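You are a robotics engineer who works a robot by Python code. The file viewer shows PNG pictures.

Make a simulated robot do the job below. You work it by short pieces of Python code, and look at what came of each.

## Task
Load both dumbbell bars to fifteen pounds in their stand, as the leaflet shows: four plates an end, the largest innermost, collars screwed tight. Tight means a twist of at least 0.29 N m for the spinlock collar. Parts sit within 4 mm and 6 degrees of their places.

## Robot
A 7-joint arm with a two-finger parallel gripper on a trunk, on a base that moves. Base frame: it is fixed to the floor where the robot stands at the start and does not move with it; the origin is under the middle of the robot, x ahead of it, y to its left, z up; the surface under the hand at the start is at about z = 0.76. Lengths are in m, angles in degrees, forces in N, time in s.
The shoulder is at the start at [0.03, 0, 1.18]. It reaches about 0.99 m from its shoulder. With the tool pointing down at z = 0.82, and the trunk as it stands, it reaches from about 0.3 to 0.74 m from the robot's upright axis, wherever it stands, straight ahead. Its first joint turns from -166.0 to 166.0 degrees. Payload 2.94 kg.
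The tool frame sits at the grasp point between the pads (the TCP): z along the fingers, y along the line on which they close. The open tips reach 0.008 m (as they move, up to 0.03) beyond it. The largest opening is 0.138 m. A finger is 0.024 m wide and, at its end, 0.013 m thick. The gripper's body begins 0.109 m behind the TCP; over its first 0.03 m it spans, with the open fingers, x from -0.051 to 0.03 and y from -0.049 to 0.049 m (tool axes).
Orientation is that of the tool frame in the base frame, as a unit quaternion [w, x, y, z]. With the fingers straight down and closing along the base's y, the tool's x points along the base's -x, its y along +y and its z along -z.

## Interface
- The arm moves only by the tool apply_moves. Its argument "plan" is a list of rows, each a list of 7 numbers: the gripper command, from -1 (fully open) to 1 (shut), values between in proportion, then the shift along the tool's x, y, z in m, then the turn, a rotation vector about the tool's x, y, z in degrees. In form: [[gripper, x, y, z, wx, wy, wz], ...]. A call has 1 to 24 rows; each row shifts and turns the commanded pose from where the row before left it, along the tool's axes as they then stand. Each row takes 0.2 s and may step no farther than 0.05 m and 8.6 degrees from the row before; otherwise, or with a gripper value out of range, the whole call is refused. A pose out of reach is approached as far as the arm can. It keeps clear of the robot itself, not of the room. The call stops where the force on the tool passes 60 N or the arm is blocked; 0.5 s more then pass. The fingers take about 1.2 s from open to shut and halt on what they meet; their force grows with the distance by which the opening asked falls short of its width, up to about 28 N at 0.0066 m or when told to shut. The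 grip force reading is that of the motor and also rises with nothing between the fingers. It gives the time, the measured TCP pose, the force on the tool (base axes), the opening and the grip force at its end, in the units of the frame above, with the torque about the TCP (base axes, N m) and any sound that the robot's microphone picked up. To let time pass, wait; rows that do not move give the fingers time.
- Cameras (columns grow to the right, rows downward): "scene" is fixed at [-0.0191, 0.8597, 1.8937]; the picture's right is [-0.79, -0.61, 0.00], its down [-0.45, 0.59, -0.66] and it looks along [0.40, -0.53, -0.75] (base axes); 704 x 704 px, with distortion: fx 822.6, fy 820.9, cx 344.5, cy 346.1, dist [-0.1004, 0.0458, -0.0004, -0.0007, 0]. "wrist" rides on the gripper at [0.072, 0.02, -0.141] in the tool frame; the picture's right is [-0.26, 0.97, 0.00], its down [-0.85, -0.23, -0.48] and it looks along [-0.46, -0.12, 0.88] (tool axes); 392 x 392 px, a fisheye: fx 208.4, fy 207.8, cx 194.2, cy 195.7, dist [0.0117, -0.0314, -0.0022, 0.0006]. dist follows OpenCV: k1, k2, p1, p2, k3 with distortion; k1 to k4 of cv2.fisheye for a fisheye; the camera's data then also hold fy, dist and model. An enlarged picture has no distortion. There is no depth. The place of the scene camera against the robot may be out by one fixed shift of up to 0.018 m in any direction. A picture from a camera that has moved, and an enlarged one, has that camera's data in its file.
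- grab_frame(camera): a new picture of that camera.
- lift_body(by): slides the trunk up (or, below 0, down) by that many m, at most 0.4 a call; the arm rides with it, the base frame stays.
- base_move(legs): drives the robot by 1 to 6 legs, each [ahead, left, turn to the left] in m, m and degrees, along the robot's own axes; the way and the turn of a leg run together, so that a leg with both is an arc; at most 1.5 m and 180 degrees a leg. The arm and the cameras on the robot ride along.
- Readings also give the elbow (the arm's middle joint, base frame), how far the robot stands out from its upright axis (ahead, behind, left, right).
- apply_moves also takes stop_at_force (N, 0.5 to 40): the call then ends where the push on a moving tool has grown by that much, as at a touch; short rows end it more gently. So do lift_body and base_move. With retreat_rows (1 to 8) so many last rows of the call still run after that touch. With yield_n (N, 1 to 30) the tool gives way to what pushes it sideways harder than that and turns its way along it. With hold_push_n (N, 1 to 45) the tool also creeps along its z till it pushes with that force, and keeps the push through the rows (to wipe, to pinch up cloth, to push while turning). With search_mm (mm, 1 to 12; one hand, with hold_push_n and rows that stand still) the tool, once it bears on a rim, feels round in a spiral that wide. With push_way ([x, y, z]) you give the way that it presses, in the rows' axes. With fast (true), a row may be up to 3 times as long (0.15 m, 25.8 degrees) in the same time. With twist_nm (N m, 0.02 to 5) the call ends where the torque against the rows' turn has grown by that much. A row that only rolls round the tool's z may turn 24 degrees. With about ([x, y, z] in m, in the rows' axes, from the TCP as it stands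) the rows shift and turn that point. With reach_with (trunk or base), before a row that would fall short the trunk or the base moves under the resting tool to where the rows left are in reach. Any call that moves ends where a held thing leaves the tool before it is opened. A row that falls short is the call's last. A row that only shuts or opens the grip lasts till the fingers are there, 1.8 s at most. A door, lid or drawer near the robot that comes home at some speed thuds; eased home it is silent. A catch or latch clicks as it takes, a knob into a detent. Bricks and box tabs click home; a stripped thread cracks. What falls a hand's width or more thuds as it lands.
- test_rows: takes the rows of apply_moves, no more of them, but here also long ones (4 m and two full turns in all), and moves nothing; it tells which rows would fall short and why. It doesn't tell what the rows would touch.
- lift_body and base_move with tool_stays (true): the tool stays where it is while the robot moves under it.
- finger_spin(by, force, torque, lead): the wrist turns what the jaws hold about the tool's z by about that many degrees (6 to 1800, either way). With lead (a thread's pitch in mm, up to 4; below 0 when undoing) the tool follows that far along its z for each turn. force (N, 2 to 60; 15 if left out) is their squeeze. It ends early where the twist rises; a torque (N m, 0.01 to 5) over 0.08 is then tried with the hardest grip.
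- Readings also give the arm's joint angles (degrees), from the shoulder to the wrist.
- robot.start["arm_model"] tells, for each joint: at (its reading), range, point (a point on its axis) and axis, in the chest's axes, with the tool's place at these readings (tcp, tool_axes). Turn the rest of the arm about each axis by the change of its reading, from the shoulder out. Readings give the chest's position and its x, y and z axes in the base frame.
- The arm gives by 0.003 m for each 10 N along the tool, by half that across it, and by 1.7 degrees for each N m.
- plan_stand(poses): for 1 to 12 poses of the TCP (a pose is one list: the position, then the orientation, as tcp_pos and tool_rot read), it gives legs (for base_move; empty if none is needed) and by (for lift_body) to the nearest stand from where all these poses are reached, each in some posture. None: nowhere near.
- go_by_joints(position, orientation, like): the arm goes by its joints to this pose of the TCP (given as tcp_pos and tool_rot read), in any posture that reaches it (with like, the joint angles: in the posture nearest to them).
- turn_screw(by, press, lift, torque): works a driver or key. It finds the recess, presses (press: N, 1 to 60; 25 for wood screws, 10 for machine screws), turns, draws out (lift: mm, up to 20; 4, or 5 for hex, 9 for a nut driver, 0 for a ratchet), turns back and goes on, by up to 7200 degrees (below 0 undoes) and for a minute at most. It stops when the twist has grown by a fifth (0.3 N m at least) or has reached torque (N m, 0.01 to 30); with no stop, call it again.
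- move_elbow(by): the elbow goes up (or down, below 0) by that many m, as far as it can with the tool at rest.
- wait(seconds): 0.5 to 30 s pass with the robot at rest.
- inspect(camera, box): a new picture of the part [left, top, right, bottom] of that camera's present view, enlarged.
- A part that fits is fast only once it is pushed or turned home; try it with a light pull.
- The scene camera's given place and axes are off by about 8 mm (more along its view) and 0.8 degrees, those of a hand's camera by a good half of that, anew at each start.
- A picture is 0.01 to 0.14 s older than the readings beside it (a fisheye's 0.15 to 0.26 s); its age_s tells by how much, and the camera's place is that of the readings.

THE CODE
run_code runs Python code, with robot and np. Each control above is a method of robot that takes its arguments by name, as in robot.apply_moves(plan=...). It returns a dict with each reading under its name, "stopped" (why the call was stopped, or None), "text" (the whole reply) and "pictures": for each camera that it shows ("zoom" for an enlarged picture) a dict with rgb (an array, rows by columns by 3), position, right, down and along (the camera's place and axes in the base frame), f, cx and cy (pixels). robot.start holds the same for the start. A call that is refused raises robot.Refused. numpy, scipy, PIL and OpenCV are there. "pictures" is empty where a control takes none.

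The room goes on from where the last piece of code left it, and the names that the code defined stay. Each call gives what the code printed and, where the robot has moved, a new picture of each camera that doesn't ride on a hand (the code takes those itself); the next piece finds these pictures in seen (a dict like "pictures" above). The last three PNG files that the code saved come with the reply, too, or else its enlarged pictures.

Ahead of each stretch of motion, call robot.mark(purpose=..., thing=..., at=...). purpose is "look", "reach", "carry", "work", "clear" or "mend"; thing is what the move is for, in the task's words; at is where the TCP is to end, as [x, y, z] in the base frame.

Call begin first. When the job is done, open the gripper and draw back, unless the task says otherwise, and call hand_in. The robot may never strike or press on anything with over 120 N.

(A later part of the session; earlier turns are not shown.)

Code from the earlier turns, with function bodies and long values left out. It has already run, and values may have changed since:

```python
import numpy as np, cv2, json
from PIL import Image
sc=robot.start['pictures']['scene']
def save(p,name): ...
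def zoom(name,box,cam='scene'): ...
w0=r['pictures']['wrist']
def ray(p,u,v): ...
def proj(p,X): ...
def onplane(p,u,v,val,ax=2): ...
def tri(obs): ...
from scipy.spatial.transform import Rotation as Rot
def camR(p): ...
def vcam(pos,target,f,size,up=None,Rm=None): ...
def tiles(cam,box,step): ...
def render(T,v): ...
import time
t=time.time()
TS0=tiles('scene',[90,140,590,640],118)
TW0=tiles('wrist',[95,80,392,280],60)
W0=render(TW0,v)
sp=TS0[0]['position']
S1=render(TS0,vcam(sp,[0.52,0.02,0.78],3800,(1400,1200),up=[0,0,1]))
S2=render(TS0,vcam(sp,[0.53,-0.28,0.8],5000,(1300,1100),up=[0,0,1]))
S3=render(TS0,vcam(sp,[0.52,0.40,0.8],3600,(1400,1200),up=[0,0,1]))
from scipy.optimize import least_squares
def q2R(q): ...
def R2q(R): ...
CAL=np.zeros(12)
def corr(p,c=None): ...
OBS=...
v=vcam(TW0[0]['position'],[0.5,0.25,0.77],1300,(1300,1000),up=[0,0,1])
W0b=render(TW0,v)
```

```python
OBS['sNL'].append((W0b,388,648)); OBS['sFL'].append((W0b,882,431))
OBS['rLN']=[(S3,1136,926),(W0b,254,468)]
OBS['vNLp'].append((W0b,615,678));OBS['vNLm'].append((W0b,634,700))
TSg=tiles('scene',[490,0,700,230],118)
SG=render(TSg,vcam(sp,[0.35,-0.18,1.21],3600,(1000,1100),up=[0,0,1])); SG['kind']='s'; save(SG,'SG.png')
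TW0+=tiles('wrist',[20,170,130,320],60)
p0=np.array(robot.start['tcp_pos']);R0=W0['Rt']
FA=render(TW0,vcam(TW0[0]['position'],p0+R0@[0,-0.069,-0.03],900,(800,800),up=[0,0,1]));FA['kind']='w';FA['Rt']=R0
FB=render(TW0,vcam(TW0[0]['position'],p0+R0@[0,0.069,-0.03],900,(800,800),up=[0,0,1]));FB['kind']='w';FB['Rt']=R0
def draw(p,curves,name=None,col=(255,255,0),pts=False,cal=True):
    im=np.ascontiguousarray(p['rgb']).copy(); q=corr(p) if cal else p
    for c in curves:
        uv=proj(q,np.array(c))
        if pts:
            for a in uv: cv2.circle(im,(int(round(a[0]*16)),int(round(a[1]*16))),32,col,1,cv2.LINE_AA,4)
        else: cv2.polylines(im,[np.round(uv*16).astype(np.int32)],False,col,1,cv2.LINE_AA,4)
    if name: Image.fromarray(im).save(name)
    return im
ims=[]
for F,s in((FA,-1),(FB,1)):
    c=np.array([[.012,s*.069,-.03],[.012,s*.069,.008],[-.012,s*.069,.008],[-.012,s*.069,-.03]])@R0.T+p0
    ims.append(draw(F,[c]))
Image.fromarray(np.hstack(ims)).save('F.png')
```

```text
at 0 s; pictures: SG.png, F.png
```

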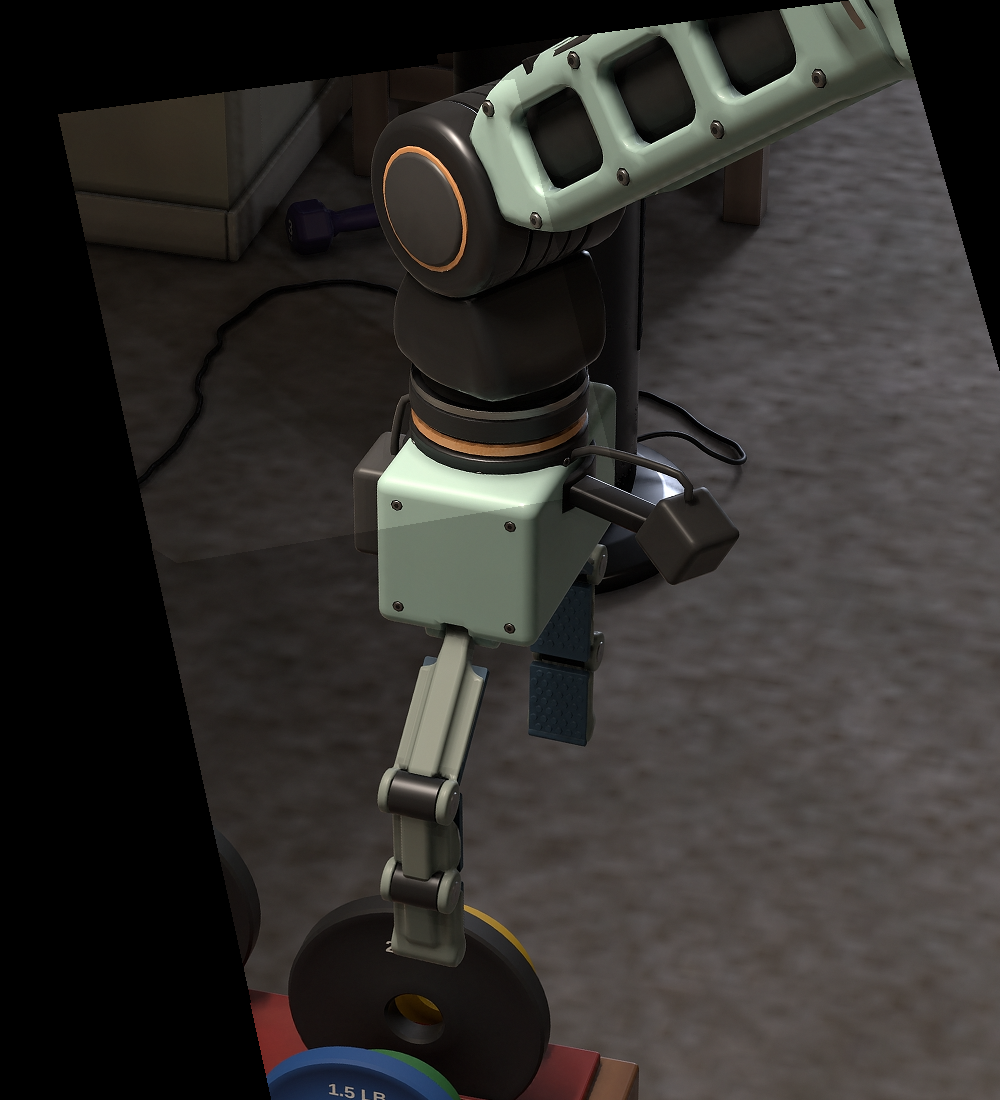

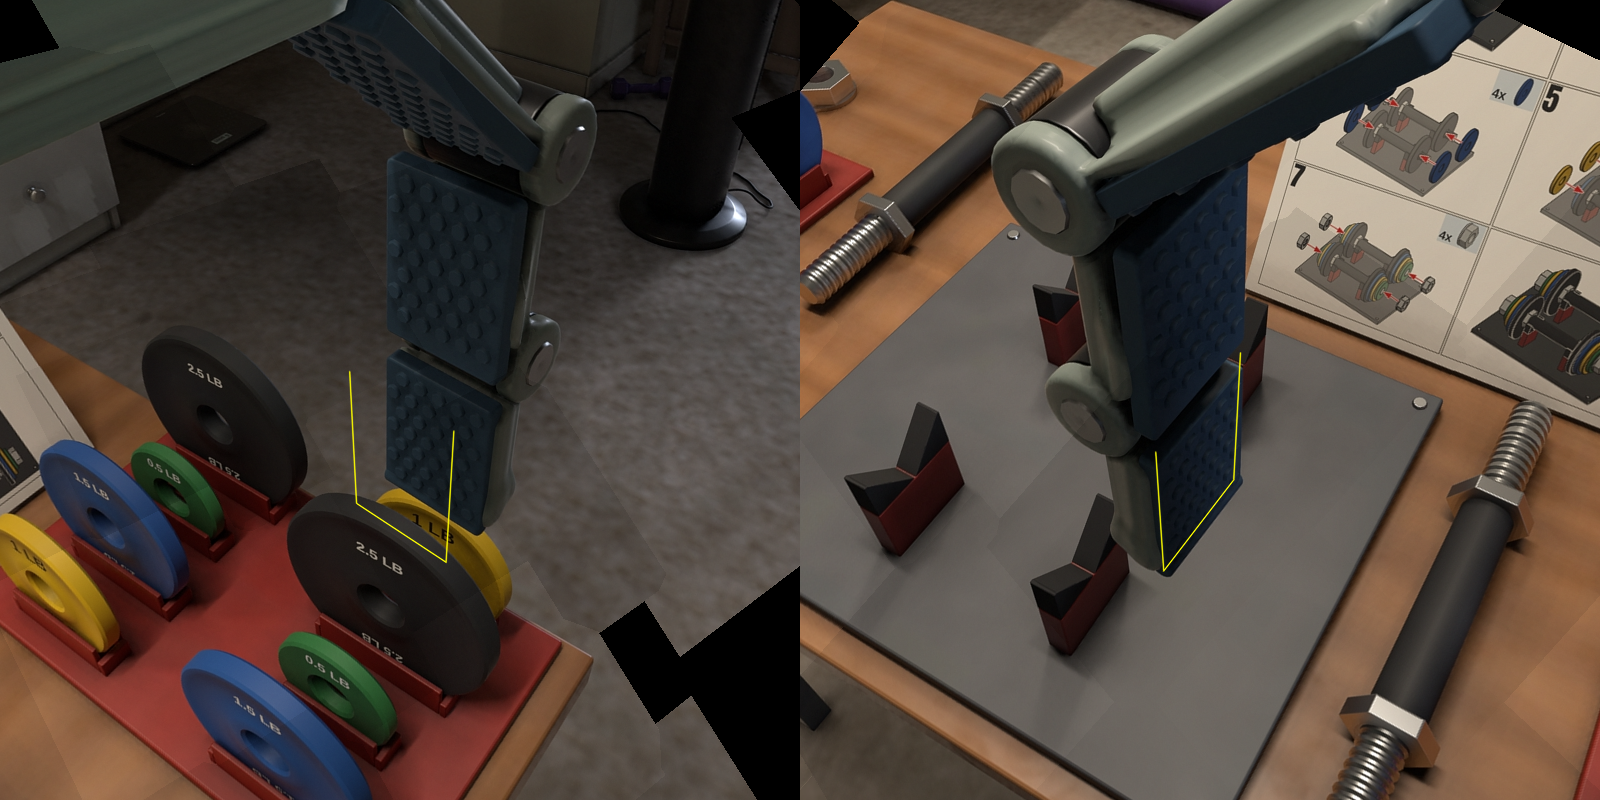

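```python
FOBS=[ # (view, sx, sy, which, u,v)
(FA,-1,-1,0,386,477),(FA,1,-1,0,482,533),(FB,1,1,0,367,575),(FB,-1,1,0,441,482),
(FA,-1,-1,1,388,349),(FA,1,-1,1,494,405),(FB,1,1,1,354,438),(FB,-1,1,1,440,361),
(SG,-1,-1,0,528,735),(SG,1,-1,0,586,745),(SG,-1,-1,1,531,661),(SG,1,-1,1,587,669)]
LM={}
def bundle(verbose=True,extra=None):
    global CAL,FP
    names=[k for k,o in OBS.items() if len(o)>1]
    X0=np.array([tri([(corr(p),u,v) for p,u,v in OBS[k]])[0] for k in names])
    def res(x,det=False):
        c=x[:12];fp=x[12:16];X=x[16:].reshape(-1,3);L=dict(zip(names,X));r=[];D=[]
        cache={}
        def cc(p):
            if id(p) not in cache: cache[id(p)]=corr(p,c)
            return cache[id(p)]
        for k in names:
            for p,u,v in OBS[k]:
                q=cc(p);dist=np.linalg.norm(L[k]-q['position'])
                e=(proj(q,L[k])[0]-[u,v])*dist/q['f']
                r+=list(e/0.0004);D.append((k,p['kind'],e*1000))
        for p,sx,sy,w,u,v in FOBS:
            P=p0+R0@[sx*fp[0],sy*fp[1],fp[2+w]];q=cc(p);dist=np.linalg.norm(P-q['position'])
            e=(proj(q,P)[0]-[u,v])*dist/q['f'];r+=list(e/0.0006);D.append(('fing',p['kind'],e*1000))
        r+=list(c[:3]/0.014)+list(c[3:6]/np.radians(.7))+list(c[6:9]/0.004)+list(c[9:12]/np.radians(.4))
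        r+=[(fp[0]-.012)/.001,(fp[1]-.0695)/.001,(fp[2]-.008)/.002]
        zs=np.array([L[k][2] for k in('sFR','sNR','sFL','sNL')]); r+=list((zs-zs.mean())/0.0002)
        if det: return D
        return np.array(r)
    s=least_squares(res,np.r_[CAL,.012,.069,.008,-.025,X0.ravel()],loss='soft_l1',x_scale=0.001)
    CAL=s.x[:12];FP=s.x[12:16];LM.update(dict(zip(names,s.x[16:].reshape(-1,3))))
    cov=np.linalg.inv(s.jac.T@s.jac);sd=np.sqrt(np.diag(cov))
    print('scene',CAL[:3],np.degrees(CAL[3:6]),'wrist',CAL[6:9],np.degrees(CAL[9:12]),'fp',FP,'cost',s.cost)
    print('sd',sd[:3],sd[6:9],np.degrees(sd[9:12]))
    for i,k in enumerate(names): print(k,LM[k],sd[16+3*i:19+3*i])
    if verbose:
        for d in res(s.x,True):
            if np.abs(d[2]).max()>0.5: print(d)
bundle()
```

```text
scene [ 0.0071 -0.0004 -0.0075] [-0.0926  0.3109  0.0942] wrist [-0.0038  0.0029  0.0053] [-0.3245  0.0172 -0.4372] fp [ 0.0117  0.0703  0.0069 -0.0287] cost 27.53766681973548
sd [0.0065 0.0108 0.0092] [0.001  0.0008 0.0028] [0.1753 0.1438 0.2285]
sFR [ 0.6463 -0.0769  0.7793] [0.0038 0.0019 0.0047]
sNR [ 0.3744 -0.0973  0.7793] [0.0014 0.0012 0.0047]
sFL [0.6235 0.2353 0.7793] [0.0039 0.0044 0.0047]
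sNL [0.3516 0.2152 0.7793] [0.0021 0.0041 0.0047]
vNRp [0.4248 0.0146 0.8211] [0.0018 0.0021 0.0043]
vNRm [0.4271 0.0006 0.8191] [0.0017 0.002  0.0043]
vNLp [0.4173 0.1262 0.8204] [0.002  0.0032 0.0044]
vNLm [0.4191 0.1132 0.8196] [0.002  0.0031 0.0043]
rRN [ 0.3752 -0.2458  0.7719] [0.0016 0.0015 0.0049]
rRF [ 0.6675 -0.2237  0.7729] [0.0041 0.0021 0.0049]
lfL [0.6787 0.0701 0.7685] [0.0042 0.003  0.0048]
rLN [0.3302 0.3633 0.7737] [0.0026 0.0056 0.0049]
('vNRp', 'w', array([-0.023 , -0.5096]))
('vNLp', 'w', array([1.0722, 0.1122]))
('vNLp', 'w', array([-0.7085, -0.6466]))
('vNLm', 'w', array([ 0.1304, -0.8901]))
('vNLm', 'w', array([-0.5639, -0.0026]))
('rRN', 's', array([-1.0514, -0.1236]))
('rRN', 'w', array([0.0684, 0.6817]))
('rLN', 's', array([-0.5618, -0.4968]))
('rLN', 'w', array([-0.7414,  0.31  ]))
('fing', 'w', array([ 0.7549, -0.0397]))
('fing', 'w', array([-0.7331,  0.0597]))
('fing', 'w', array([0.3549, 3.0656]))
('fing', 'w', array([ 0.5415, -0.4827]))
('fing', 's', array([-0.3547, -0.7978]))
('fing', 's', array([-0.041 ,  0.5492]))
at 0 s; pictures: none, as the robot has not moved
```

```python
def T3(*o): 
    X,e=tri([(corr(p),u,v) for p,u,v in o]); return X
BR={'n++':[(S2,675,852),(W0,750,504)],'n+-':[(S2,702,803),(W0,807,499)],'n--':[(S2,730,809),(W0,809,512)],'n-+':[(S2,703,861),(W0,751,519)],
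'f++':[(S2,262,734),(W0,728,247)],'f+-':[(S2,294,687),(W0,777,241)],'f--':[(S2,321,690),(W0,778,252)],'f-+':[(S2,290,740),(W0,729,259)]}
P={k:T3(*o) for k,o in BR.items()}
for k in P: print(k,P[k])
n=np.mean([P[k] for k in P if k[0]=='n'],0);f=np.mean([P[k] for k in P if k[0]=='f'],0)
print(n,f,(n+f)/2,np.linalg.norm(f-n),np.degrees(np.arctan2(*(f-n)[[1,0]])))
print('ends',T3((S2,934,945),(W0,796,696)))
print('yaw stand',np.degrees(np.arctan2(*(LM['sFR']-LM['sNR'])[[1,0]])),np.degrees(np.arctan2(*(LM['sFL']-LM['sNL'])[[1,0]])))

# ---------- motion helpers
def Rdown(yaw):
    # fingers down; yaw=0: closing along base y, camera toward the robot
    return Rot.from_euler('z',yaw,degrees=True).as_matrix()@np.diag([-1.,1,-1])
def gw(w): return float(np.clip(1-w/0.069,-1,1))
ST=dict(p=np.array(robot.start['tcp_pos'],float),R=q2R(robot.start['tool_rot']),g=-1.0,last=robot.start)
def meas(r=None):
    r=r or ST['last']; return np.array(r['tcp_pos'],float),q2R(r['tool_rot'])
def show(r):
    p,R=meas(r)
    print('t',r['clock'],'stop',r['stopped'],'| tcp',p,'cmd-meas mm',np.round((ST['p']-p)*1000,1),'deg',np.round(np.degrees(Rot.from_matrix(ST['R']@R.T).as_rotvec()),2),'| F',r['contact_force'],'T',r['ft_torque'],'w',r['grip_width'],'ff',r['finger_force'],'| q',r['joint angles'])
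    for l in r['text'].split('\n'):
        if l.split(':')[0] not in ('clock','tcp_pos','tool_rot','contact_force','ft_torque','grip_width','finger_force','joint angles','elbow','trunk travel left (down, up)','robot x, y, heading','stands out','chest position','chest axes') and l.strip(): print('   >',l)
def rows_from(poses,p=None,R=None):
    p=ST['p'] if p is None else p;R=ST['R'] if R is None else R;rows=[]
    for (p1,R1,g) in poses:
        d=R.T@(p1-p);w=np.degrees(Rot.from_matrix(R.T@R1).as_rotvec())
        rows.append([float(g)]+[float(x) for x in np.round(d,6)]+[float(x) for x in np.round(w,4)]);p,R=p1,R1
    return rows
def path(wps,vmax=0.045,wmax=8.2,blend=0.04,ease=True,vend=None,start=None):
    """wps: list of (p,R,g). Corner-rounded path, sampled in rows."""
    from scipy.ndimage import gaussian_filter1d
    pts=[start or (ST['p'],ST['R'],ST['g'])]+[(np.array(a,float),b,c) for a,b,c in wps]
    P_=[];W_=[];G_=[]
    # dense samples in a 'row-time' parameter
    cumR=[]
    for (a,Ra,ga),(b,Rb,gb) in zip(pts[:-1],pts[1:]):
        w=Rot.from_matrix(Ra.T@Rb).as_rotvec()
        T=max(np.linalg.norm(b-a)/vmax,np.degrees(np.linalg.norm(w))/wmax,1e-3)
        n=max(1,int(round(T*50)))
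        for i in range(n):
            s=i/n;P_.append(a+(b-a)*s);cumR.append(Ra@Rot.from_rotvec(w*s).as_matrix());G_.append(ga+(gb-ga)*s)
    P_.append(pts[-1][0]);cumR.append(pts[-1][1]);G_.append(pts[-1][2])
    P_=np.array(P_);G_=np.array(G_);N=len(P_)
    sig=blend/vmax*50/2
    if sig>0.5 and N>3:
        k=min(int(4*sig),N-1)
        ext=np.vstack([2*P_[0]-P_[k:0:-1],P_,2*P_[-1]-P_[-2:-k-2:-1]])
        P_=gaussian_filter1d(ext,sig,axis=0,truncate=k/sig)[k:k+N]
    T=(N-1)/50
    if ease:
        n=int(np.ceil(T+1.2)); v=np.ones(n)
        if n>=4: v[0]=0.55;v[-2]=0.8;v[-1]=0.35
        while T/v.sum()>1.0: v=np.insert(v,len(v)//2,1.0)
    else: v=np.ones(max(1,int(np.ceil(T-1e-6))))
    s=np.cumsum(v)/v.sum()*(N-1)
    out=[]
    for x in s:
        i=min(int(x),N-2);f_=x-i
        Ri=cumR[i]@Rot.from_rotvec(Rot.from_matrix(cumR[i].T@cumR[i+1]).as_rotvec()*f_).as_matrix()
        out.append((P_[i]*(1-f_)+P_[i+1]*f_,Ri,G_[i]*(1-f_)+G_[i+1]*f_))
    out[-1]=pts[-1]
    return out
def run(poses,quiet=False,**kw):
    r=None
    n=len(poses);k=int(np.ceil(n/24));sz=int(np.ceil(n/k))
    for i in range(0,n,sz):
        ch=poses[i:i+sz]
        r=robot.apply_moves(plan=rows_from(ch),**kw)
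        ST.update(p=ch[-1][0].copy(),R=ch[-1][1].copy(),g=ch[-1][2],last=r)
        if not quiet or r['stopped']: show(r)
        if r['stopped']:
            ST['p'],ST['R']=meas(r);break
    return r
def go(wps,kw={},**a): return run(path(wps,**a),**kw)
def grip(g,n=1): return run([(ST['p'],ST['R'],g)]*n)
def test(poses):
    r=robot.test_rows(plan=rows_from(poses)); print(r['text']); return r
def wview(target,f,size,up=None,step=60):
    """sharp wrist picture about a point, from enlarged tiles"""
    g=robot.grab_frame(camera='wrist')['pictures']['wrist']
    pt,Rt=meas()
    v=vcam(g['position'],target,f,size,up=-g['down'] if up is None else up)
    return mosaic('wrist',g,v,step,dict(kind='w',Rt=Rt,pt=pt))
def sview(target,f,size,step=118):
    v=vcam(sp,target,f,size,up=[0,0,1])
    return mosaic('scene',sc,v,step,dict(kind='s'))
def mosaic(cam,g,v,step,extra):
    W,H=v['size'];N=g['rgb'].shape[0]
    uu,vv=np.meshgrid(np.linspace(0,W-1,25),np.linspace(0,H-1,25))
    D=np.stack([(uu-v['cx'])/v['f'],(vv-v['cy'])/v['f'],np.ones_like(uu)],-1).reshape(-1,3)@camR(v).T
    D=D[(D@g['along'])>0.2*np.linalg.norm(D,axis=1)]
    uv=proj(g,g['position']+D);uv=uv[(uv>=0).all(1)&(uv<N).all(1)]
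    lo=np.maximum(uv.min(0)-4,0);hi=np.minimum(uv.max(0)+4,N);T=[]
    ns=np.maximum(1,np.ceil((hi-lo-10)/(step-10))).astype(int)
    xs=[np.linspace(lo[i],hi[i]-step,ns[i]) if ns[i]>1 else [(lo[i]+hi[i]-step)/2] for i in(0,1)]
    for y in xs[1]:
        for x in xs[0]:
            x0=int(np.clip(x,0,N-step));y0=int(np.clip(y,0,N-step))
            if not((uv[:,0]>x0)&(uv[:,0]<x0+step)&(uv[:,1]>y0)&(uv[:,1]<y0+step)).any(): continue
            try: T.append(robot.inspect(camera=cam,box=[x0,y0,x0+step,y0+step])['pictures']['zoom'])
            except Exception as e: pass
    q=render(T,v);q.update(extra);q['tiles']=T;return q
barR=(n+f)/2
print(test([(np.r_[barR[:2],0.92],Rdown(3),0),(np.r_[barR[:2],0.81],Rdown(3),0),(np.r_[barR[:2],0.92],Rdown(3),0),(np.array([0.58,0.07,0.92]),Rdown(94),0),(np.array([0.58,0.07,0.86]),Rdown(94),0)]).keys())
```

```text
n++ [ 0.4557 -0.1399  0.8072]
n+- [ 0.4582 -0.1649  0.8054]
n-- [ 0.4501 -0.1656  0.8067]
n-+ [ 0.4474 -0.1403  0.8074]
f++ [ 0.5961 -0.1309  0.8064]
f+- [ 0.5984 -0.1555  0.8057]
f-- [ 0.5889 -0.1557  0.8085]
f-+ [ 0.5867 -0.1314  0.808 ]
[ 0.4528 -0.1527  0.8067] [ 0.5925 -0.1434  0.8072] [ 0.5227 -0.148   0.8069] 0.13999086007564582 3.813108511001366
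ends [ 0.3756 -0.1571  0.787 ]
yaw stand 4.287422983545302 4.216355816140332
every row is in reach
dict_keys(['stopped', 'text', 'every row is in reach', 'pictures'])
at 0 s; pictures: scene
```

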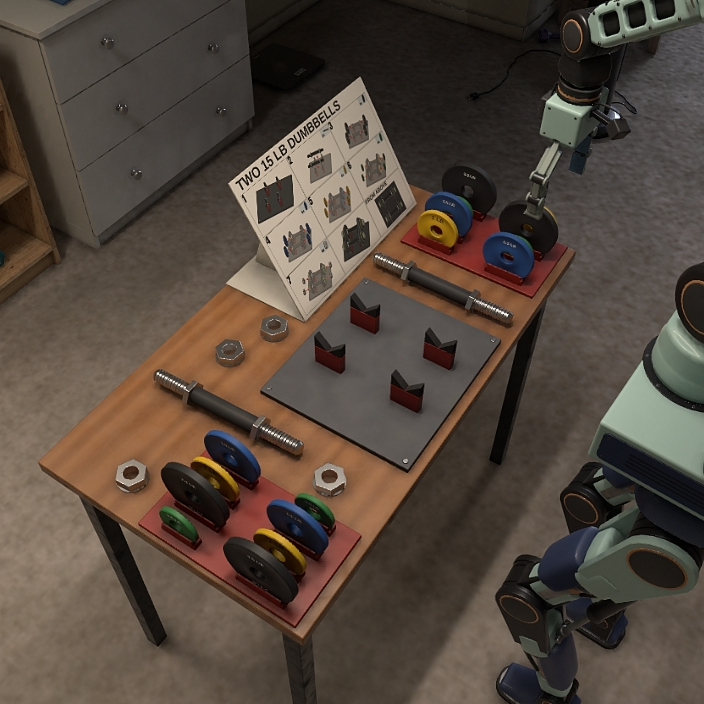

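```python
robot.mark(purpose='reach',thing='first dumbbell bar',at=[0.523,-0.148,0.80])
go([([0.5227,-0.148,0.89],Rdown(3.8),gw(0.06))])
W1=wview([0.52,-0.10,0.78],650,(1500,1100),up=[1,0,0]); save(W1,'W1.png')
```

```text
t 1.9 stop None | tcp [ 0.5205 -0.1456  0.8881] cmd-meas mm [ 2.2 -2.4  1.9] deg [-0.12  0.11  0.36] | F [-0.5, 0.4, -0.2] T [0.01, 0.0, -0.02] w 0.0603 ff 0.1 | q [17.5, 43.5, 1.3, 99.2, -1.3, 37.3, -19.2]
   > joints allow a turn about the tool's z of: [240.0, -200.0]
at 2 s; pictures: scene, W1.png
```

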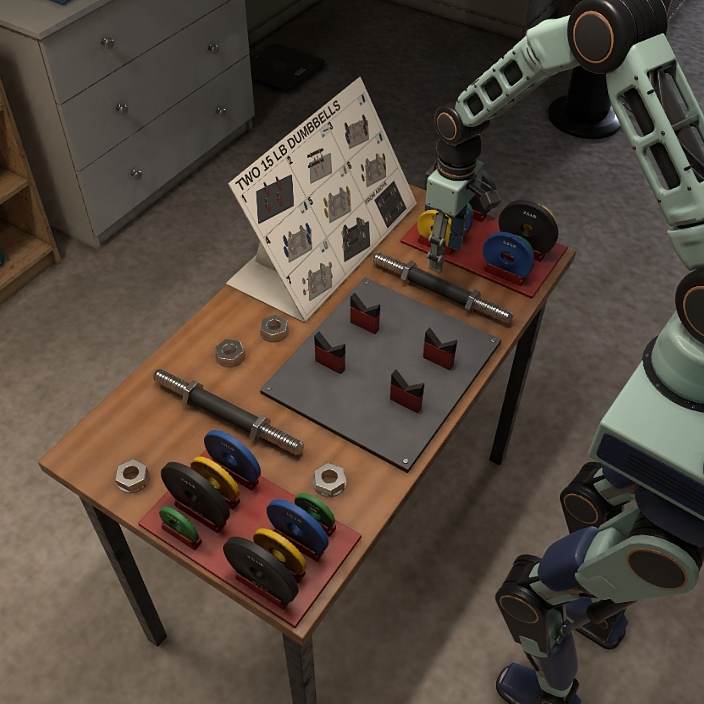

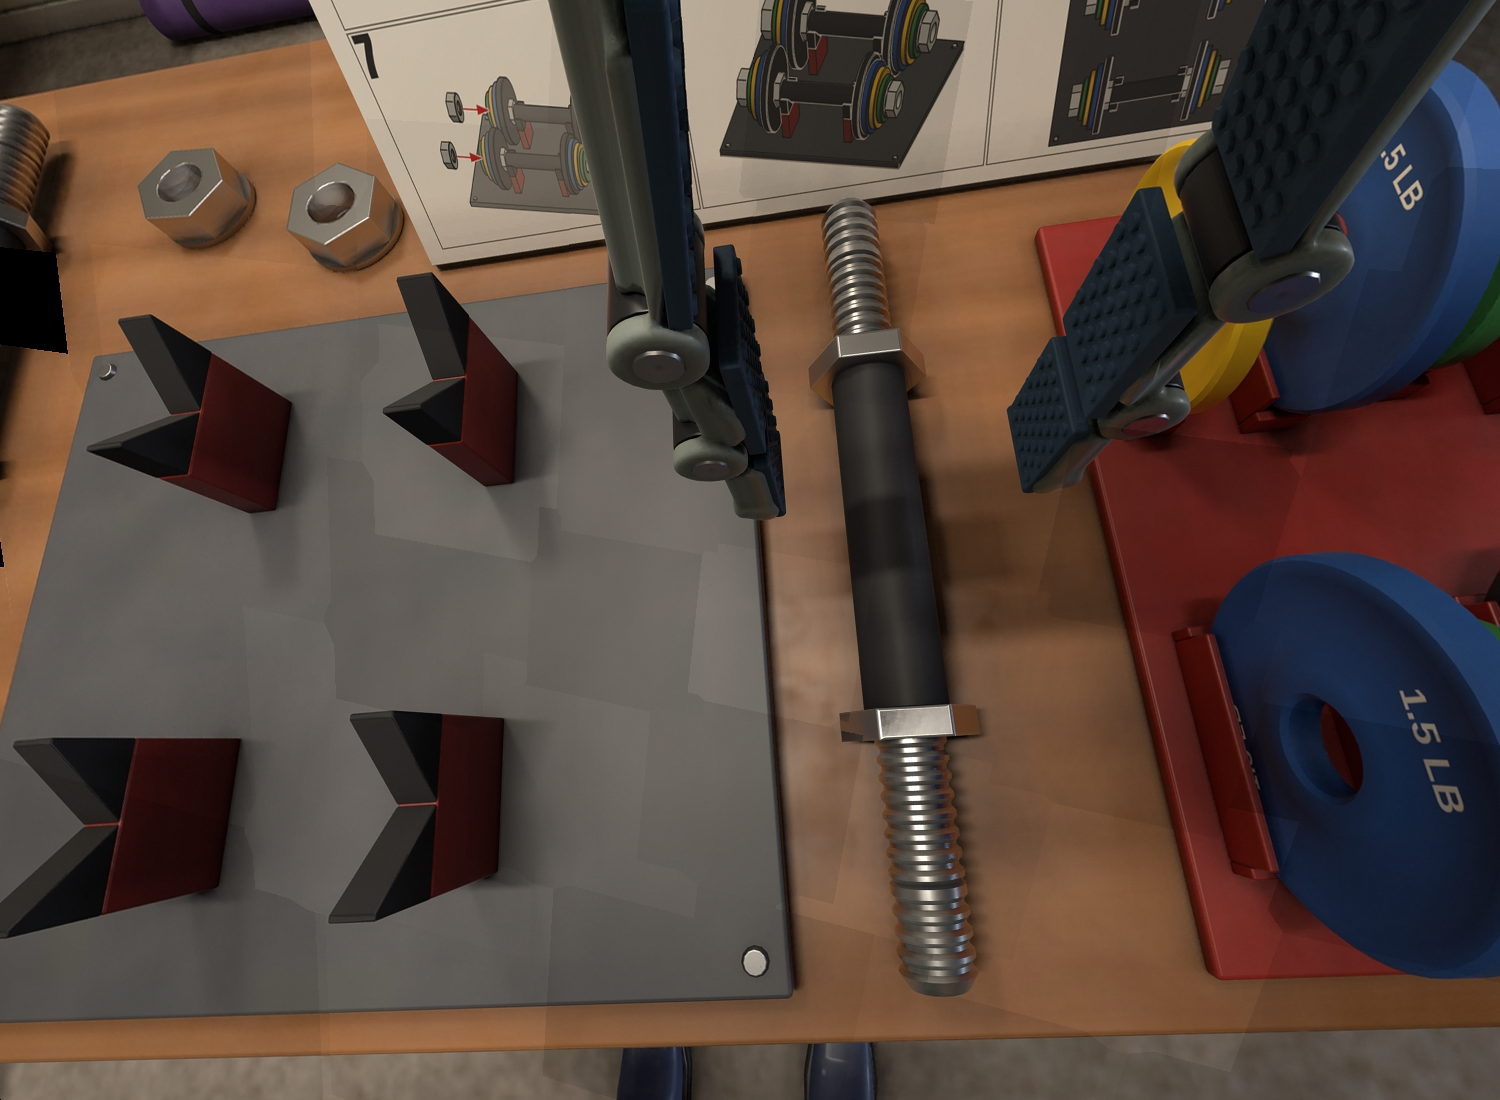

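```python
r=robot.grab_frame(camera='wrist');print(r.keys());print(r['text'])
g=r['pictures']['wrist']
camT=R0.T@(w0['position']-p0); camRT=R0.T@camR(w0); print(camT)
def pose_from_cam(g):
    Rt=camR(g)@np.linalg.inv(camRT); U,_,Vt=np.linalg.svd(Rt);Rt=U@Vt
    return g['position']-Rt@camT,Rt
print(pose_from_cam(g)[0],pose_from_cam(W1['tiles'][0])[0],pose_from_cam(W1['tiles'][-1])[0],W1['position'],g['position'])
print(ST['last']['text'])
OBS['sNR'].append((W1,755,961));OBS['sFL'].append((W1,105,370))
OBS['vNRp'].append((W1,398,805));OBS['vNRm'].append((W1,438,803))
OBS['vNLp'].append((W1,84,826));OBS['vNLm'].append((W1,121,824))
OBS['vFRp']=[(S1,568,464),(W1,434,380)];OBS['vFRm']=[(S1,584,443),(W1,466,377)]
OBS['vFLp']=[(S1,416,657),(W1,170,414)];OBS['vFLm']=[(S1,433,635),(W1,200,412)]
OBS['rRN'].append((W1,1215,976));OBS['rRF'].append((W1,1039,228));OBS['lfL'].append((W1,440,265))
BR['n++'].append((W1,878,710));BR['n+-'].append((W1,949,705));BR['n--'].append((W1,953,735));BR['n-+'].append((W1,879,739))
BR['f++'].append((W1,838,336));BR['f+-'].append((W1,896,328));BR['f--'].append((W1,901,347));BR['f-+'].append((W1,839,356))
for k in BR: OBS['bR'+k]=BR[k]
bundle()
```

```text
dict_keys(['stopped', 'text', 'taken', 'pictures'])
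taken
[ 0.0733  0.02   -0.1412]
[ 0.5211 -0.1452  0.8871] [ 0.5211 -0.1452  0.8871] [ 0.5211 -0.1452  0.8871] [ 0.4465 -0.1302  1.0282] [ 0.4465 -0.1302  1.0282]
clock: 1.9
tcp_pos: [0.5205, -0.1456, 0.8881]
tool_rot: [0.001, -0.03, 1.0, 0.001]
contact_force: [-0.5, 0.4, -0.2]
ft_torque: [0.01, 0.0, -0.02]
grip_width: 0.0603
finger_force: 0.1
joint angles: [17.5, 43.5, 1.3, 99.2, -1.3, 37.3, -19.2]
elbow: [0.2901, -0.0794, 1.4153]
joints allow a turn about the tool's z of: [240.0, -200.0]
trunk travel left (down, up): [-0.4, 0.054]
robot x, y, heading: [0.0005, -0.0012, 0.1]
stands out: [0.573, 0.283, 0.283, 0.283]
chest position: [0.0006, -0.0001, 1.1798]
chest axes: [[1.0, 0.0, 0.0], [0.0, 1.0, 0.0], [0.0, 0.0, 1.0]]
scene [0.0004 0.0183 0.0078] [-0.0126  0.2505  0.0491] wrist [-0.0032  0.004   0.0042] [-0.094   0.0147 -0.2514] fp [ 0.0119  0.0711  0.0074 -0.0287] cost 74.13926166350947
sd [0.0034 0.0035 0.0037] [0.0008 0.0005 0.0025] [0.0923 0.0502 0.1034]
sFR [ 0.6539 -0.077   0.7706] [0.0011 0.0006 0.0027]
sNR [ 0.3762 -0.097   0.7706] [0.0008 0.0006 0.0027]
sFL [0.6311 0.2415 0.7706] [0.0012 0.0008 0.0027]
sNL [0.3534 0.2215 0.7705] [0.001  0.001  0.0027]
vNRp [0.4284 0.0161 0.8121] [0.0009 0.0007 0.0026]
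vNRm [0.4296 0.0026 0.8117] [0.0009 0.0006 0.0026]
vNLp [0.4201 0.1305 0.8126] [0.0009 0.0008 0.0026]
vNLm [0.4214 0.1173 0.812 ] [0.001  0.0008 0.0026]
rRN [ 0.376  -0.2483  0.7634] [0.0009 0.0009 0.0028]
rRF [ 0.6757 -0.2272  0.7641] [0.0014 0.0007 0.0029]
lfL [0.6879 0.0726 0.759 ] [0.0013 0.0008 0.0028]
rLN [0.3318 0.3724 0.7643] [0.0016 0.0015 0.0029]
vFRp [0.5859 0.0267 0.8126] [0.001  0.0006 0.0026]
vFRm [0.5869 0.0135 0.8123] [0.001  0.0006 0.0026]
vFLp [0.5776 0.1419 0.813 ] [0.0011 0.0008 0.0026]
vFLm [0.5785 0.1291 0.8122] [0.0011 0.0008 0.0026]
bRn++ [ 0.4591 -0.1409  0.7992] [0.0009 0.0006 0.0027]
bRn+- [ 0.4608 -0.165   0.7987] [0.0009 0.0012 0.0029]
bRn-- [ 0.4516 -0.1648  0.8008] [0.0009 0.001  0.0028]
bRn-+ [ 0.45   -0.1409  0.7996] [0.0009 0.0006 0.0027]
bRf++ [ 0.6029 -0.1324  0.7982] [0.0011 0.0007 0.0028]
bRf+- [ 0.6046 -0.1564  0.7982] [0.0012 0.0009 0.0028]
bRf-- [ 0.5948 -0.1569  0.8007] [0.0011 0.0006 0.0027]
bRf-+ [ 0.593  -0.1326  0.7999] [0.0011 0.0006 0.0027]
('sNR', 'w', array([ 0.1401, -0.5519]))
('sFL', 'w', array([-0.5586, -0.6233]))
('sFL', 'w', array([0.2946, 0.6088]))
('vNRp', 'w', array([ 1.7038, -0.8144]))
('vNLp', 'w', array([1.5017, 0.2501]))
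('vNLp', 'w', array([-0.6587, -0.3203]))
('vNLm', 's', array([0.5947, 0.1807]))
('vNLm', 'w', array([-0.9614,  0.3789]))
('vNLm', 'w', array([-0.3191, -0.8375]))
('rRN', 's', array([-0.5158,  0.0495]))
('rRN', 'w', array([-0.3781,  1.0842]))
('rRF', 'w', array([-0.0683,  0.536 ]))
('lfL', 's', array([-0.4404, -0.5136]))
('lfL', 'w', array([ 0.5758, -0.023 ]))
('lfL', 'w', array([-0.4188,  1.6469]))
('rLN', 's', array([-0.7153, -0.6046]))
('rLN', 'w', array([-1.113 ,  0.3496]))
('bRn+-', 's', array([0.5097, 0.3525]))
('bRn+-', 'w', array([-1.234 , -0.4423]))
('bRn+-', 'w', array([ 0.9067, -0.0993]))
('bRn--', 'w', array([-1.9156,  1.5592]))
('bRn--', 'w', array([ 0.531 , -0.3423]))
('bRn-+', 'w', array([0.0114, 1.0937]))
('bRf++', 'w', array([ 0.5991, -0.8133]))
('bRf++', 'w', array([-0.5262,  0.214 ]))
('bRf+-', 'w', array([-0.5458, -0.4333]))
('bRf+-', 'w', array([1.0364, 0.2497]))
('fing', 'w', array([0.6449, 0.1042]))
('fing', 'w', array([-0.5154,  0.244 ]))
('fing', 'w', array([-0.8838,  0.1468]))
('fing', 'w', array([0.3149, 3.2769]))
('fing', 'w', array([ 0.5312, -0.4376]))
('fing', 's', array([ 0.4384, -0.7114]))
('fing', 's', array([-0.456 , -0.9043]))
at 2 s; pictures: none, as the robot has not moved
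```

```python
r=robot.wait(seconds=0.5);ST['last']=r;show(r)
g=robot.grab_frame(camera='wrist')['pictures']['wrist'];pt,Rt=meas()
print(Rt.T@(g['position']-pt),pose_from_cam(g)[0])
am=robot.start['arm_model']
def fk(q,chest=None,Rc=np.eye(3)):
    chest=np.array(ST['last']['chest position']) if chest is None else chest
    R=np.eye(3);t=np.zeros(3);pts=[]
    for a,pt_,ax,qi in zip(am['at'],am['point'],am['axis'],q):
        pt_=np.array(pt_);ax=np.array(ax)/np.linalg.norm(ax)
        pts.append(R@pt_+t)
        Ri=Rot.from_rotvec(ax*np.radians(qi-a)).as_matrix()
        t=t+R@(pt_-Ri@pt_);R=R@Ri
    return chest+Rc@(R@np.array(am['tcp'])+t),Rc@R@np.array(am['tool_axes']).T,[chest+Rc@x for x in pts]
print(fk(r['joint angles'])[0])
SG2=sview(pt+[0,0,-0.02],5000,(900,900));save(SG2,'SG2.png')
```

```text
t 2.4 stop None | tcp [ 0.5203 -0.1458  0.8884] cmd-meas mm [ 2.4 -2.2  1.6] deg [-0.12  0.23  0.36] | F [0.2, 0.6, -0.3] T [0.02, 0.03, 0.0] w 0.0603 ff 0.1 | q [17.6, 43.4, 1.3, 99.4, -1.2, 37.1, -19.2]
   > mean force: [-0.22, 0.52, 0.06]
[ 0.0724  0.0205 -0.1415] [ 0.521  -0.1448  0.8885]
[ 0.5212 -0.1457  0.8878]
at 2 s; pictures: scene, SG2.png
```

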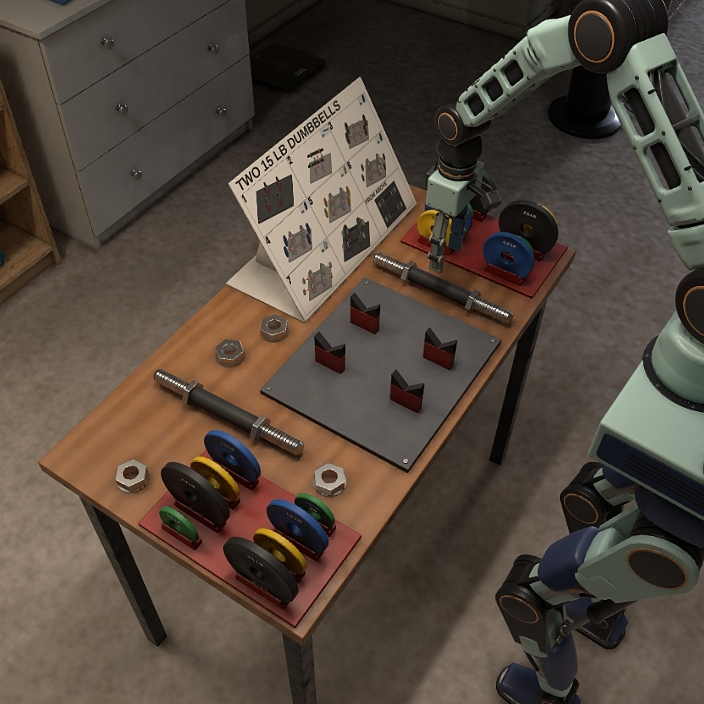

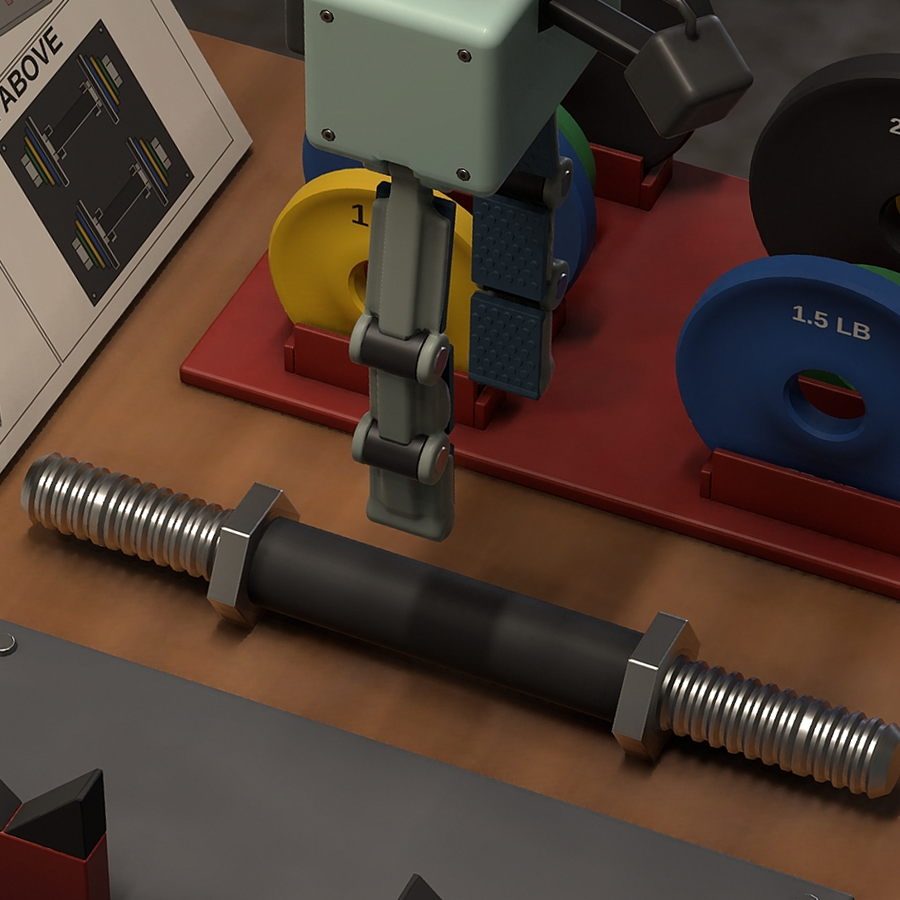

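```python
def to_tool_plane(view,u,v,val,ax,pt,Rt):
    o,d=ray(corr(view),u,v);o=Rt.T@(o-pt);d=Rt.T@d
    return o+d*(val-o[ax])/d[ax]
pt,Rt=meas()
for vw,u,v in[(SG2,469,381),(SG2,538,398),(W1,1008,410),(W1,1022,490),(SG2,471,291),(SG2,541,308),(W1,1051,338),(W1,1071,386)]:
    print(to_tool_plane(vw,u,v,-0.0315,1,pt,Rt))
for a in [((SG2,469,381),(W1,1008,410)),((SG2,538,398),(W1,1022,490))]:
    print(Rt.T@(T3(*a)-pt))
# knuckles, camera housing, body (scene only, on planes)
print('knuckle',to_tool_plane(SG2,440,463,0.039,1,pt,Rt),to_tool_plane(SG2,440,358,0.041,1,pt,Rt))
print('knuckle',Rt.T@(T3((SG2,440,463),(W1,710,467))-pt),Rt.T@(T3((SG2,440,358),(W1,659,365))-pt))
print('cam',[to_tool_plane(SG2,u,v,0.03,1,pt,Rt) for u,v in[(750,80),(670,135),(712,18),(625,72)]])
bRn=np.mean([LM[k] for k in LM if k.startswith('bRn')],0);bRf=np.mean([LM[k] for k in LM if k.startswith('bRf')],0)
print((bRn+bRf)/2,np.linalg.norm(bRf-bRn),np.degrees(np.arctan2(*(bRf-bRn)[[1,0]])))
for nm,uv in dict(end_n=(941,985),end_f=(846,204),hl=(850,560),hr=(931,555),tl=(889,860),tr=(962,855)).items(): print(nm,onplane(corr(W1),*uv,0.779))
```

```text
[-0.014  -0.0315  0.0323]
[ 0.0099 -0.0315  0.0304]
[-0.0141 -0.0315  0.0318]
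[ 0.0091 -0.0315  0.0326]
[-0.0138 -0.0315 -0.0051]
[ 0.0101 -0.0315 -0.0069]
[-0.0127 -0.0315 -0.0039]
[ 0.0018 -0.0315 -0.0083]
[-0.0142 -0.0316  0.0324]
[ 0.0103 -0.0304  0.0294]
knuckle [0.0083 0.039  0.0009] [ 0.0089  0.041  -0.0428]
knuckle [ 0.011   0.0455 -0.0056] [ 0.0112  0.0461 -0.0477]
cam [array([ 0.0968,  0.03  , -0.1682]), array([ 0.074 ,  0.03  , -0.1412]), array([ 0.0847,  0.03  , -0.1856]), array([ 0.0597,  0.03  , -0.1587])]
[ 0.5271 -0.1487  0.7994] 0.14369512255396671 3.3240520861954534
end_n [ 0.3743 -0.158   0.779 ]
end_f [ 0.6855 -0.1394  0.779 ]
hl [ 0.5163 -0.1347  0.779 ]
hr [ 0.5174 -0.1652  0.779 ]
tl [ 0.4106 -0.1436  0.779 ]
tr [ 0.4127 -0.1678  0.779 ]
at 2 s; pictures: none, as the robot has not moved
```

```python
MOUNT=[] # (camT,camRT) samples
def add_mount(g,pt,Rt): MOUNT.append((Rt.T@(g['position']-pt),Rt.T@camR(g)))
add_mount(w0,p0,R0);add_mount(W1['tiles'][0],np.array([0.5205,-0.1456,0.8881]),q2R([0.001,-0.03,1.0,0.001]));add_mount(g,pt,Rt)
def nominal():
    global camT,camRT
    t=np.array([m[0] for m in MOUNT]);camT=(t.sum(0)+3*np.array([.072,.02,-.141]))/(len(t)+3)
    camRT=Rot.from_matrix([m[1] for m in MOUNT]).mean().as_matrix()
nominal();print(camT,camRT.T)
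# each wrist view carries: pc,Rc = tool pose implied by the camera data ; pt,Rt = tool pose by readings; 'st' = station id
STN={}
def station(sid,g,pt,Rt):
    STN[sid]=dict(g={k:g[k] for k in('position','right','down','along')},pt=np.array(pt),Rt=Rt,d=np.zeros(6))
station(0,w0,p0,R0);station(1,W1['tiles'][0],(np.array([0.5205,-0.1456,0.8881])+pt)/2,Rt)
for v_ in(W0,W0b,FA,FB): v_['st']=0
W1['st']=1;SG['st']=0;SG2['st']=1
def stpose(sid,d=None):
    s=STN[sid];d=s['d'] if d is None else d
    pc,Rc=pose_from_cam(s['g'])
    Rm=Rot.from_matrix([Rc,s['Rt']]).mean().as_matrix()
    return (pc+s['pt'])/2+d[:3],Rot.from_rotvec(d[3:]).as_matrix()@Rm
def corr(p,c=None,d=None,tool=False):
    c=CAL if c is None else c
    q=dict(p)
    if p['kind']=='s':
        dR=Rot.from_rotvec(c[3:6]).as_matrix();q['position']=p['position']+c[0:3]
    else:
        s=STN[p['st']]
        P_,R_=(np.zeros(3),np.eye(3)) if tool else stpose(p['st'],d)
        dR=R_@Rot.from_rotvec(c[9:12]).as_matrix()@camRT@np.linalg.inv(camR(s['g']))
        q['position']=P_+R_@(camT+c[6:9])
    for k in ('right','down','along'): q[k]=dR@p[k]
    return q
# finger observations: (view,sx,sy,which,opening id,u,v)
FOBS=[(FA,-1,-1,0,0,386,477),(FA,1,-1,0,0,482,533),(FB,1,1,0,0,367,575),(FB,-1,1,0,0,441,482),
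(FA,-1,-1,1,0,388,349),(FA,1,-1,1,0,494,405),(FB,-1,1,1,0,440,361),
(SG,-1,-1,0,0,528,735),(SG,1,-1,0,0,586,745),(SG,-1,-1,1,0,531,661),(SG,1,-1,1,0,587,669),
(SG2,-1,-1,0,1,469,381),(SG2,1,-1,0,1,538,398),(SG2,-1,-1,1,1,471,291),(SG2,1,-1,1,1,541,308),
(W1,-1,-1,0,1,1008,410),(W1,1,-1,0,1,1022,490),(W1,-1,-1,1,1,1051,338),(W1,1,1,0,1,785,513)]
FOPEN=[0.138,0.0603]
def bundle(verbose=True):
    global CAL,FP
    nominal()
    names=[k for k,o in OBS.items() if len(o)>1]
    used=sorted({p['st'] for k in names for p,_,_ in OBS[k] if p['kind']=='w'}|{f[0]['st'] for f in FOBS})
    X0=np.array([tri([(corr(p),u,v) for p,u,v in OBS[k]])[0] for k in names])
    nf=3+len(FOPEN);ns=6*len(used)
    def res(x,det=False):
        c=x[:12];fp=x[12:12+nf];dd=dict(zip(used,x[12+nf:12+nf+ns].reshape(-1,6)));X=x[12+nf+ns:].reshape(-1,3);L=dict(zip(names,X));r=[];D=[]
        cache={}
        def cc(p):
            if id(p) not in cache: cache[id(p)]=corr(p,c,dd.get(p.get('st')))
            return cache[id(p)]
        for k in names:
            for p,u,v in OBS[k]:
                q=cc(p);dist=np.linalg.norm(L[k]-q['position'])
                e=(proj(q,L[k])[0]-[u,v])*dist/q['f']
                r+=list(e/0.0004);D.append((k,p['kind'],p.get('st'),e*1000))
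        for p,sx,sy,w,oi,u,v in FOBS:
            P_,R_=stpose(p['st'],dd[p['st']])
            P=P_+R_@[sx*fp[0],sy*(FOPEN[oi]/2+fp[1]),fp[3+oi]-w*fp[2]];q=cc(p);dist=np.linalg.norm(P-q['position'])
            e=(proj(q,P)[0]-[u,v])*dist/q['f'];r+=list(e/0.0005);D.append(('fing',p['kind'],p.get('st'),e*1000))
        r+=list(c[:3]/0.014)+list(c[3:6]/np.radians(.7))+list(c[6:9]/0.004)+list(c[9:12]/np.radians(.4))
        r+=[(fp[0]-.012)/.001,(fp[1]-.0007)/.001,(fp[3]-.008)/.001,(fp[4]-.03)/.001]
        for d in dd.values(): r+=list(d[:3]/0.00035)+list(d[3:]/np.radians(.07))
        zs=np.array([L[k][2] for k in('sFR','sNR','sFL','sNL')]); r+=list((zs-zs.mean())/0.0002)
        if det: return D
        return np.array(r)
    s=least_squares(res,np.r_[CAL,.012,.0007,.036,.008,[.03]*(len(FOPEN)-1),np.concatenate([STN[u]['d'] for u in used]),X0.ravel()],loss='soft_l1',x_scale=0.001)
    CAL=s.x[:12];FP=s.x[12:12+nf]
    for u,d in zip(used,s.x[12+nf:12+nf+ns].reshape(-1,6)): STN[u]['d']=d
    o=12+nf+ns;LM.update(dict(zip(names,s.x[o:].reshape(-1,3))))
    cov=np.linalg.inv(s.jac.T@s.jac);sd=np.sqrt(np.diag(cov))
    print('scene',CAL[:3],np.degrees(CAL[3:6]),'wrist',CAL[6:9],np.degrees(CAL[9:12]),'fp',FP,'cost',s.cost)
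    print('sd',sd[:3],sd[6:9],np.degrees(sd[9:12]))
    for u in used: print('st',u,np.round(STN[u]['d'][:3]*1000,2),np.round(np.degrees(STN[u]['d'][3:]),2))
    for i,k in enumerate(names): print(k,LM[k],sd[o+3*i:o+3+3*i])
    if verbose:
        for d in res(s.x,True):
            if np.abs(d[3]).max()>0.8: print(d)
OBS['vNRp']=[o for o in OBS['vNRp'] if o[0] is not W0];OBS['vNLp']=[o for o in OBS['vNLp'] if o[0] is not W0]
bundle()
bRn=np.mean([LM[k] for k in LM if k.startswith('bRn')],0);bRf=np.mean([LM[k] for k in LM if k.startswith('bRf')],0)
print((bRn+bRf)/2,np.linalg.norm(bRf-bRn),np.degrees(np.arctan2(*(bRf-bRn)[[1,0]])))
```

```text
[ 0.0724  0.0201 -0.141 ] [[-0.2602  0.9655 -0.0003]
 [-0.8491 -0.229  -0.4761]
 [-0.4598 -0.1236  0.8794]]
scene [0.0034 0.011  0.002 ] [0.0107 0.295  0.0346] wrist [-0.0031  0.0035  0.0056] [-0.1212  0.2363 -0.2376] fp [0.0117 0.0011 0.0357 0.0081 0.0297] cost 67.14534587753988
sd [0.0039 0.0045 0.0037] [0.0006 0.0004 0.0011] [0.1106 0.183  0.141 ]
st 0 [-0.04 -0.02 -0.26] [-0.01 -0.23 -0.04]
st 1 [0.04 0.02 0.25] [0.02 0.12 0.04]
sFR [ 0.6514 -0.0776  0.7714] [0.001  0.0008 0.0014]
sNR [ 0.3754 -0.0976  0.7714] [0.0007 0.0006 0.0014]
sFL [0.6289 0.2387 0.7713] [0.0013 0.0012 0.0014]
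sNL [0.3529 0.219  0.7714] [0.0011 0.0013 0.0014]
vNRp [0.4277 0.0146 0.8129] [0.0007 0.0008 0.0013]
vNRm [0.4286 0.0014 0.8123] [0.0007 0.0007 0.0013]
vNLp [0.4192 0.1285 0.8134] [0.0009 0.0011 0.0014]
vNLm [0.4204 0.1154 0.8128] [0.0009 0.001  0.0013]
rRN [ 0.3752 -0.248   0.7644] [0.0007 0.0007 0.0014]
rRF [ 0.673  -0.2268  0.7646] [0.0012 0.0009 0.0016]
lfL [0.6854 0.0707 0.7596] [0.0013 0.0011 0.0016]
rLN [0.3315 0.3689 0.7656] [0.0018 0.0019 0.0019]
vFRp [0.584  0.0251 0.813 ] [0.0009 0.0008 0.0013]
vFRm [0.5849 0.0121 0.8127] [0.0009 0.0007 0.0014]
vFLp [0.5758 0.1397 0.8134] [0.0011 0.001  0.0014]
vFLm [0.5766 0.1269 0.8126] [0.0011 0.001  0.0014]
bRn++ [ 0.458  -0.1412  0.7997] [0.0006 0.0006 0.0014]
bRn+- [ 0.4598 -0.1654  0.7989] [0.0006 0.0011 0.0018]
bRn-- [ 0.4506 -0.1652  0.8011] [0.0006 0.001  0.0016]
bRn-+ [ 0.449  -0.1413  0.8002] [0.0006 0.0005 0.0014]
bRf++ [ 0.6008 -0.1327  0.7987] [0.0009 0.0008 0.0015]
bRf+- [ 0.6024 -0.1566  0.7988] [0.001  0.001  0.0016]
bRf-- [ 0.5927 -0.1571  0.8013] [0.0008 0.0007 0.0014]
bRf-+ [ 0.5909 -0.1329  0.8004] [0.0008 0.0006 0.0014]
('vNLm', 'w', 0, array([-0.942 ,  0.3147]))
('rRN', 'w', 0, array([-0.1278,  0.9556]))
('lfL', 'w', 0, array([0.9229, 0.0283]))
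('lfL', 'w', 1, array([-0.5354,  0.8749]))
('rLN', 'w', 0, array([-1.1191,  0.3492]))
('bRn+-', 'w', 0, array([-0.9091, -0.6094]))
('bRn+-', 'w', 1, array([ 1.0083, -0.0493]))
('bRn--', 'w', 0, array([-1.5912,  1.3764]))
('bRn-+', 'w', 0, array([0.1085, 0.852 ]))
('bRf++', 'w', 0, array([ 0.6002, -0.8136]))
('bRf+-', 'w', 1, array([1.0823, 0.2242]))
('fing', 'w', 0, array([-0.8729,  0.3445]))
('fing', 'w', 0, array([ 0.992 , -0.2398]))
('fing', 's', 1, array([ 0.3795, -1.0699]))
('fing', 's', 1, array([-0.2204,  1.1651]))
('fing', 'w', 1, array([ 0.0233, -1.282 ]))
[ 0.5255 -0.149   0.7999] 0.14256307419678507 3.3904804710475362
at 2 s; pictures: none, as the robot has not moved
```

```python
def sync():
    ST['p'],ST['R']=meas()
ST['p'],ST['R']=stpose(1)
go([([0.5255,-0.149,0.799],Rdown(3.4),gw(0.055))],vmax=0.035)
r=grip(1.0)
```

```text
t 3.7 stop None | tcp [ 0.5262 -0.1496  0.8013] cmd-meas mm [-0.7  0.6 -2.3] deg [ 0.11  0.   -0.38] | F [-0.5, 0.6, 0.4] T [-0.01, -0.02, 0.03] w 0.0553 ff 0.1 | q [17.5, 54.9, 0.9, 95.2, -1.7, 29.8, -19.3]
   > joints allow a turn about the tool's z of: [240.0, -200.0]
t 4.4 stop None | tcp [ 0.5258 -0.1507  0.8008] cmd-meas mm [-0.3  1.7 -1.8] deg [ 0.11  0.   -0.27] | F [-0.5, 1.1, 0.8] T [0.04, 0.04, -0.04] w 0.0296 ff 28.0 | q [17.4, 54.9, 0.9, 95.3, -1.7, 29.8, -19.2]
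   > mean force: [-0.16, 0.67, -0.2]
   > joints allow a turn about the tool's z of: [240.0, -200.0]
at 4 s; pictures: scene
```

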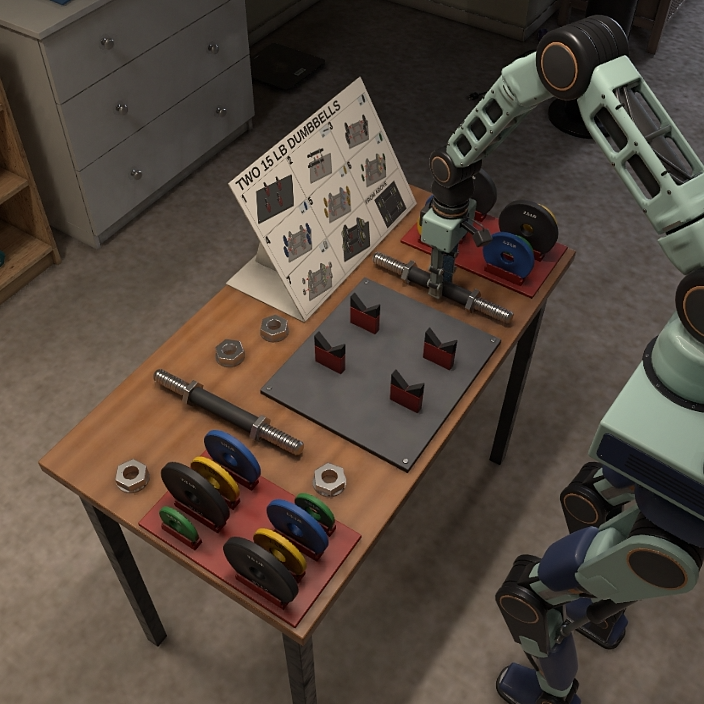

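```python
cN=np.mean([LM[k] for k in('vNRp','vNRm','vNLp','vNLm')],0);cF=np.mean([LM[k] for k in('vFRp','vFRm','vFLp','vFLm')],0);print(cN,cF)
robot.mark(purpose='carry',thing='first dumbbell bar',at=[float(cN[0]),float(cN[1]),0.855])
go([([0.5255,-0.149,0.86],Rdown(3.4),1),([0.515,-0.125,0.915],Rdown(10),1),([cN[0],cN[1],0.915],Rdown(94.2),1),([cN[0],cN[1],0.895],Rdown(94.2),1)],vmax=0.035,blend=0.025)
NST=[1]
def newst():
    g=robot.grab_frame(camera='wrist')['pictures']['wrist'];pt,Rt=meas()
    add_mount(g,pt,Rt);nominal();NST[0]+=1;station(NST[0],g,pt,Rt);return NST[0]
def wv(target,f,size,up=None):
    v=wview(target,f,size,up);v['st']=NST[0];return v
def sv(target,f,size):
    v=sview(np.array(target)-CAL[:3]*0,f,size);v['st']=NST[0];return v
newst()
W2=wv([0.47,0.06,0.83],600,(1500,1100),up=[1,0,0]);save(W2,'W2.png')
S4=sv([0.45,0.06,0.85],4500,(1200,1100));save(S4,'S4.png')
```

```text
[0.424  0.065  0.8129] [0.5803 0.0759 0.8129]
t 8.2 stop None | tcp [0.4246 0.063  0.8972] cmd-meas mm [-0.6  2.  -2.2] deg [-0.07 -0.41 -0.17] | F [-0.1, -0.8, -13.0] T [-0.02, 0.02, -0.03] w 0.0296 ff 27.3 | q [9.9, 33.1, 21.7, 123.0, -25.0, 28.3, -63.3]
   > joints allow a turn about the tool's z of: [310.0, -140.0]
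at 8 s; pictures: scene, W2.png, S4.png
```

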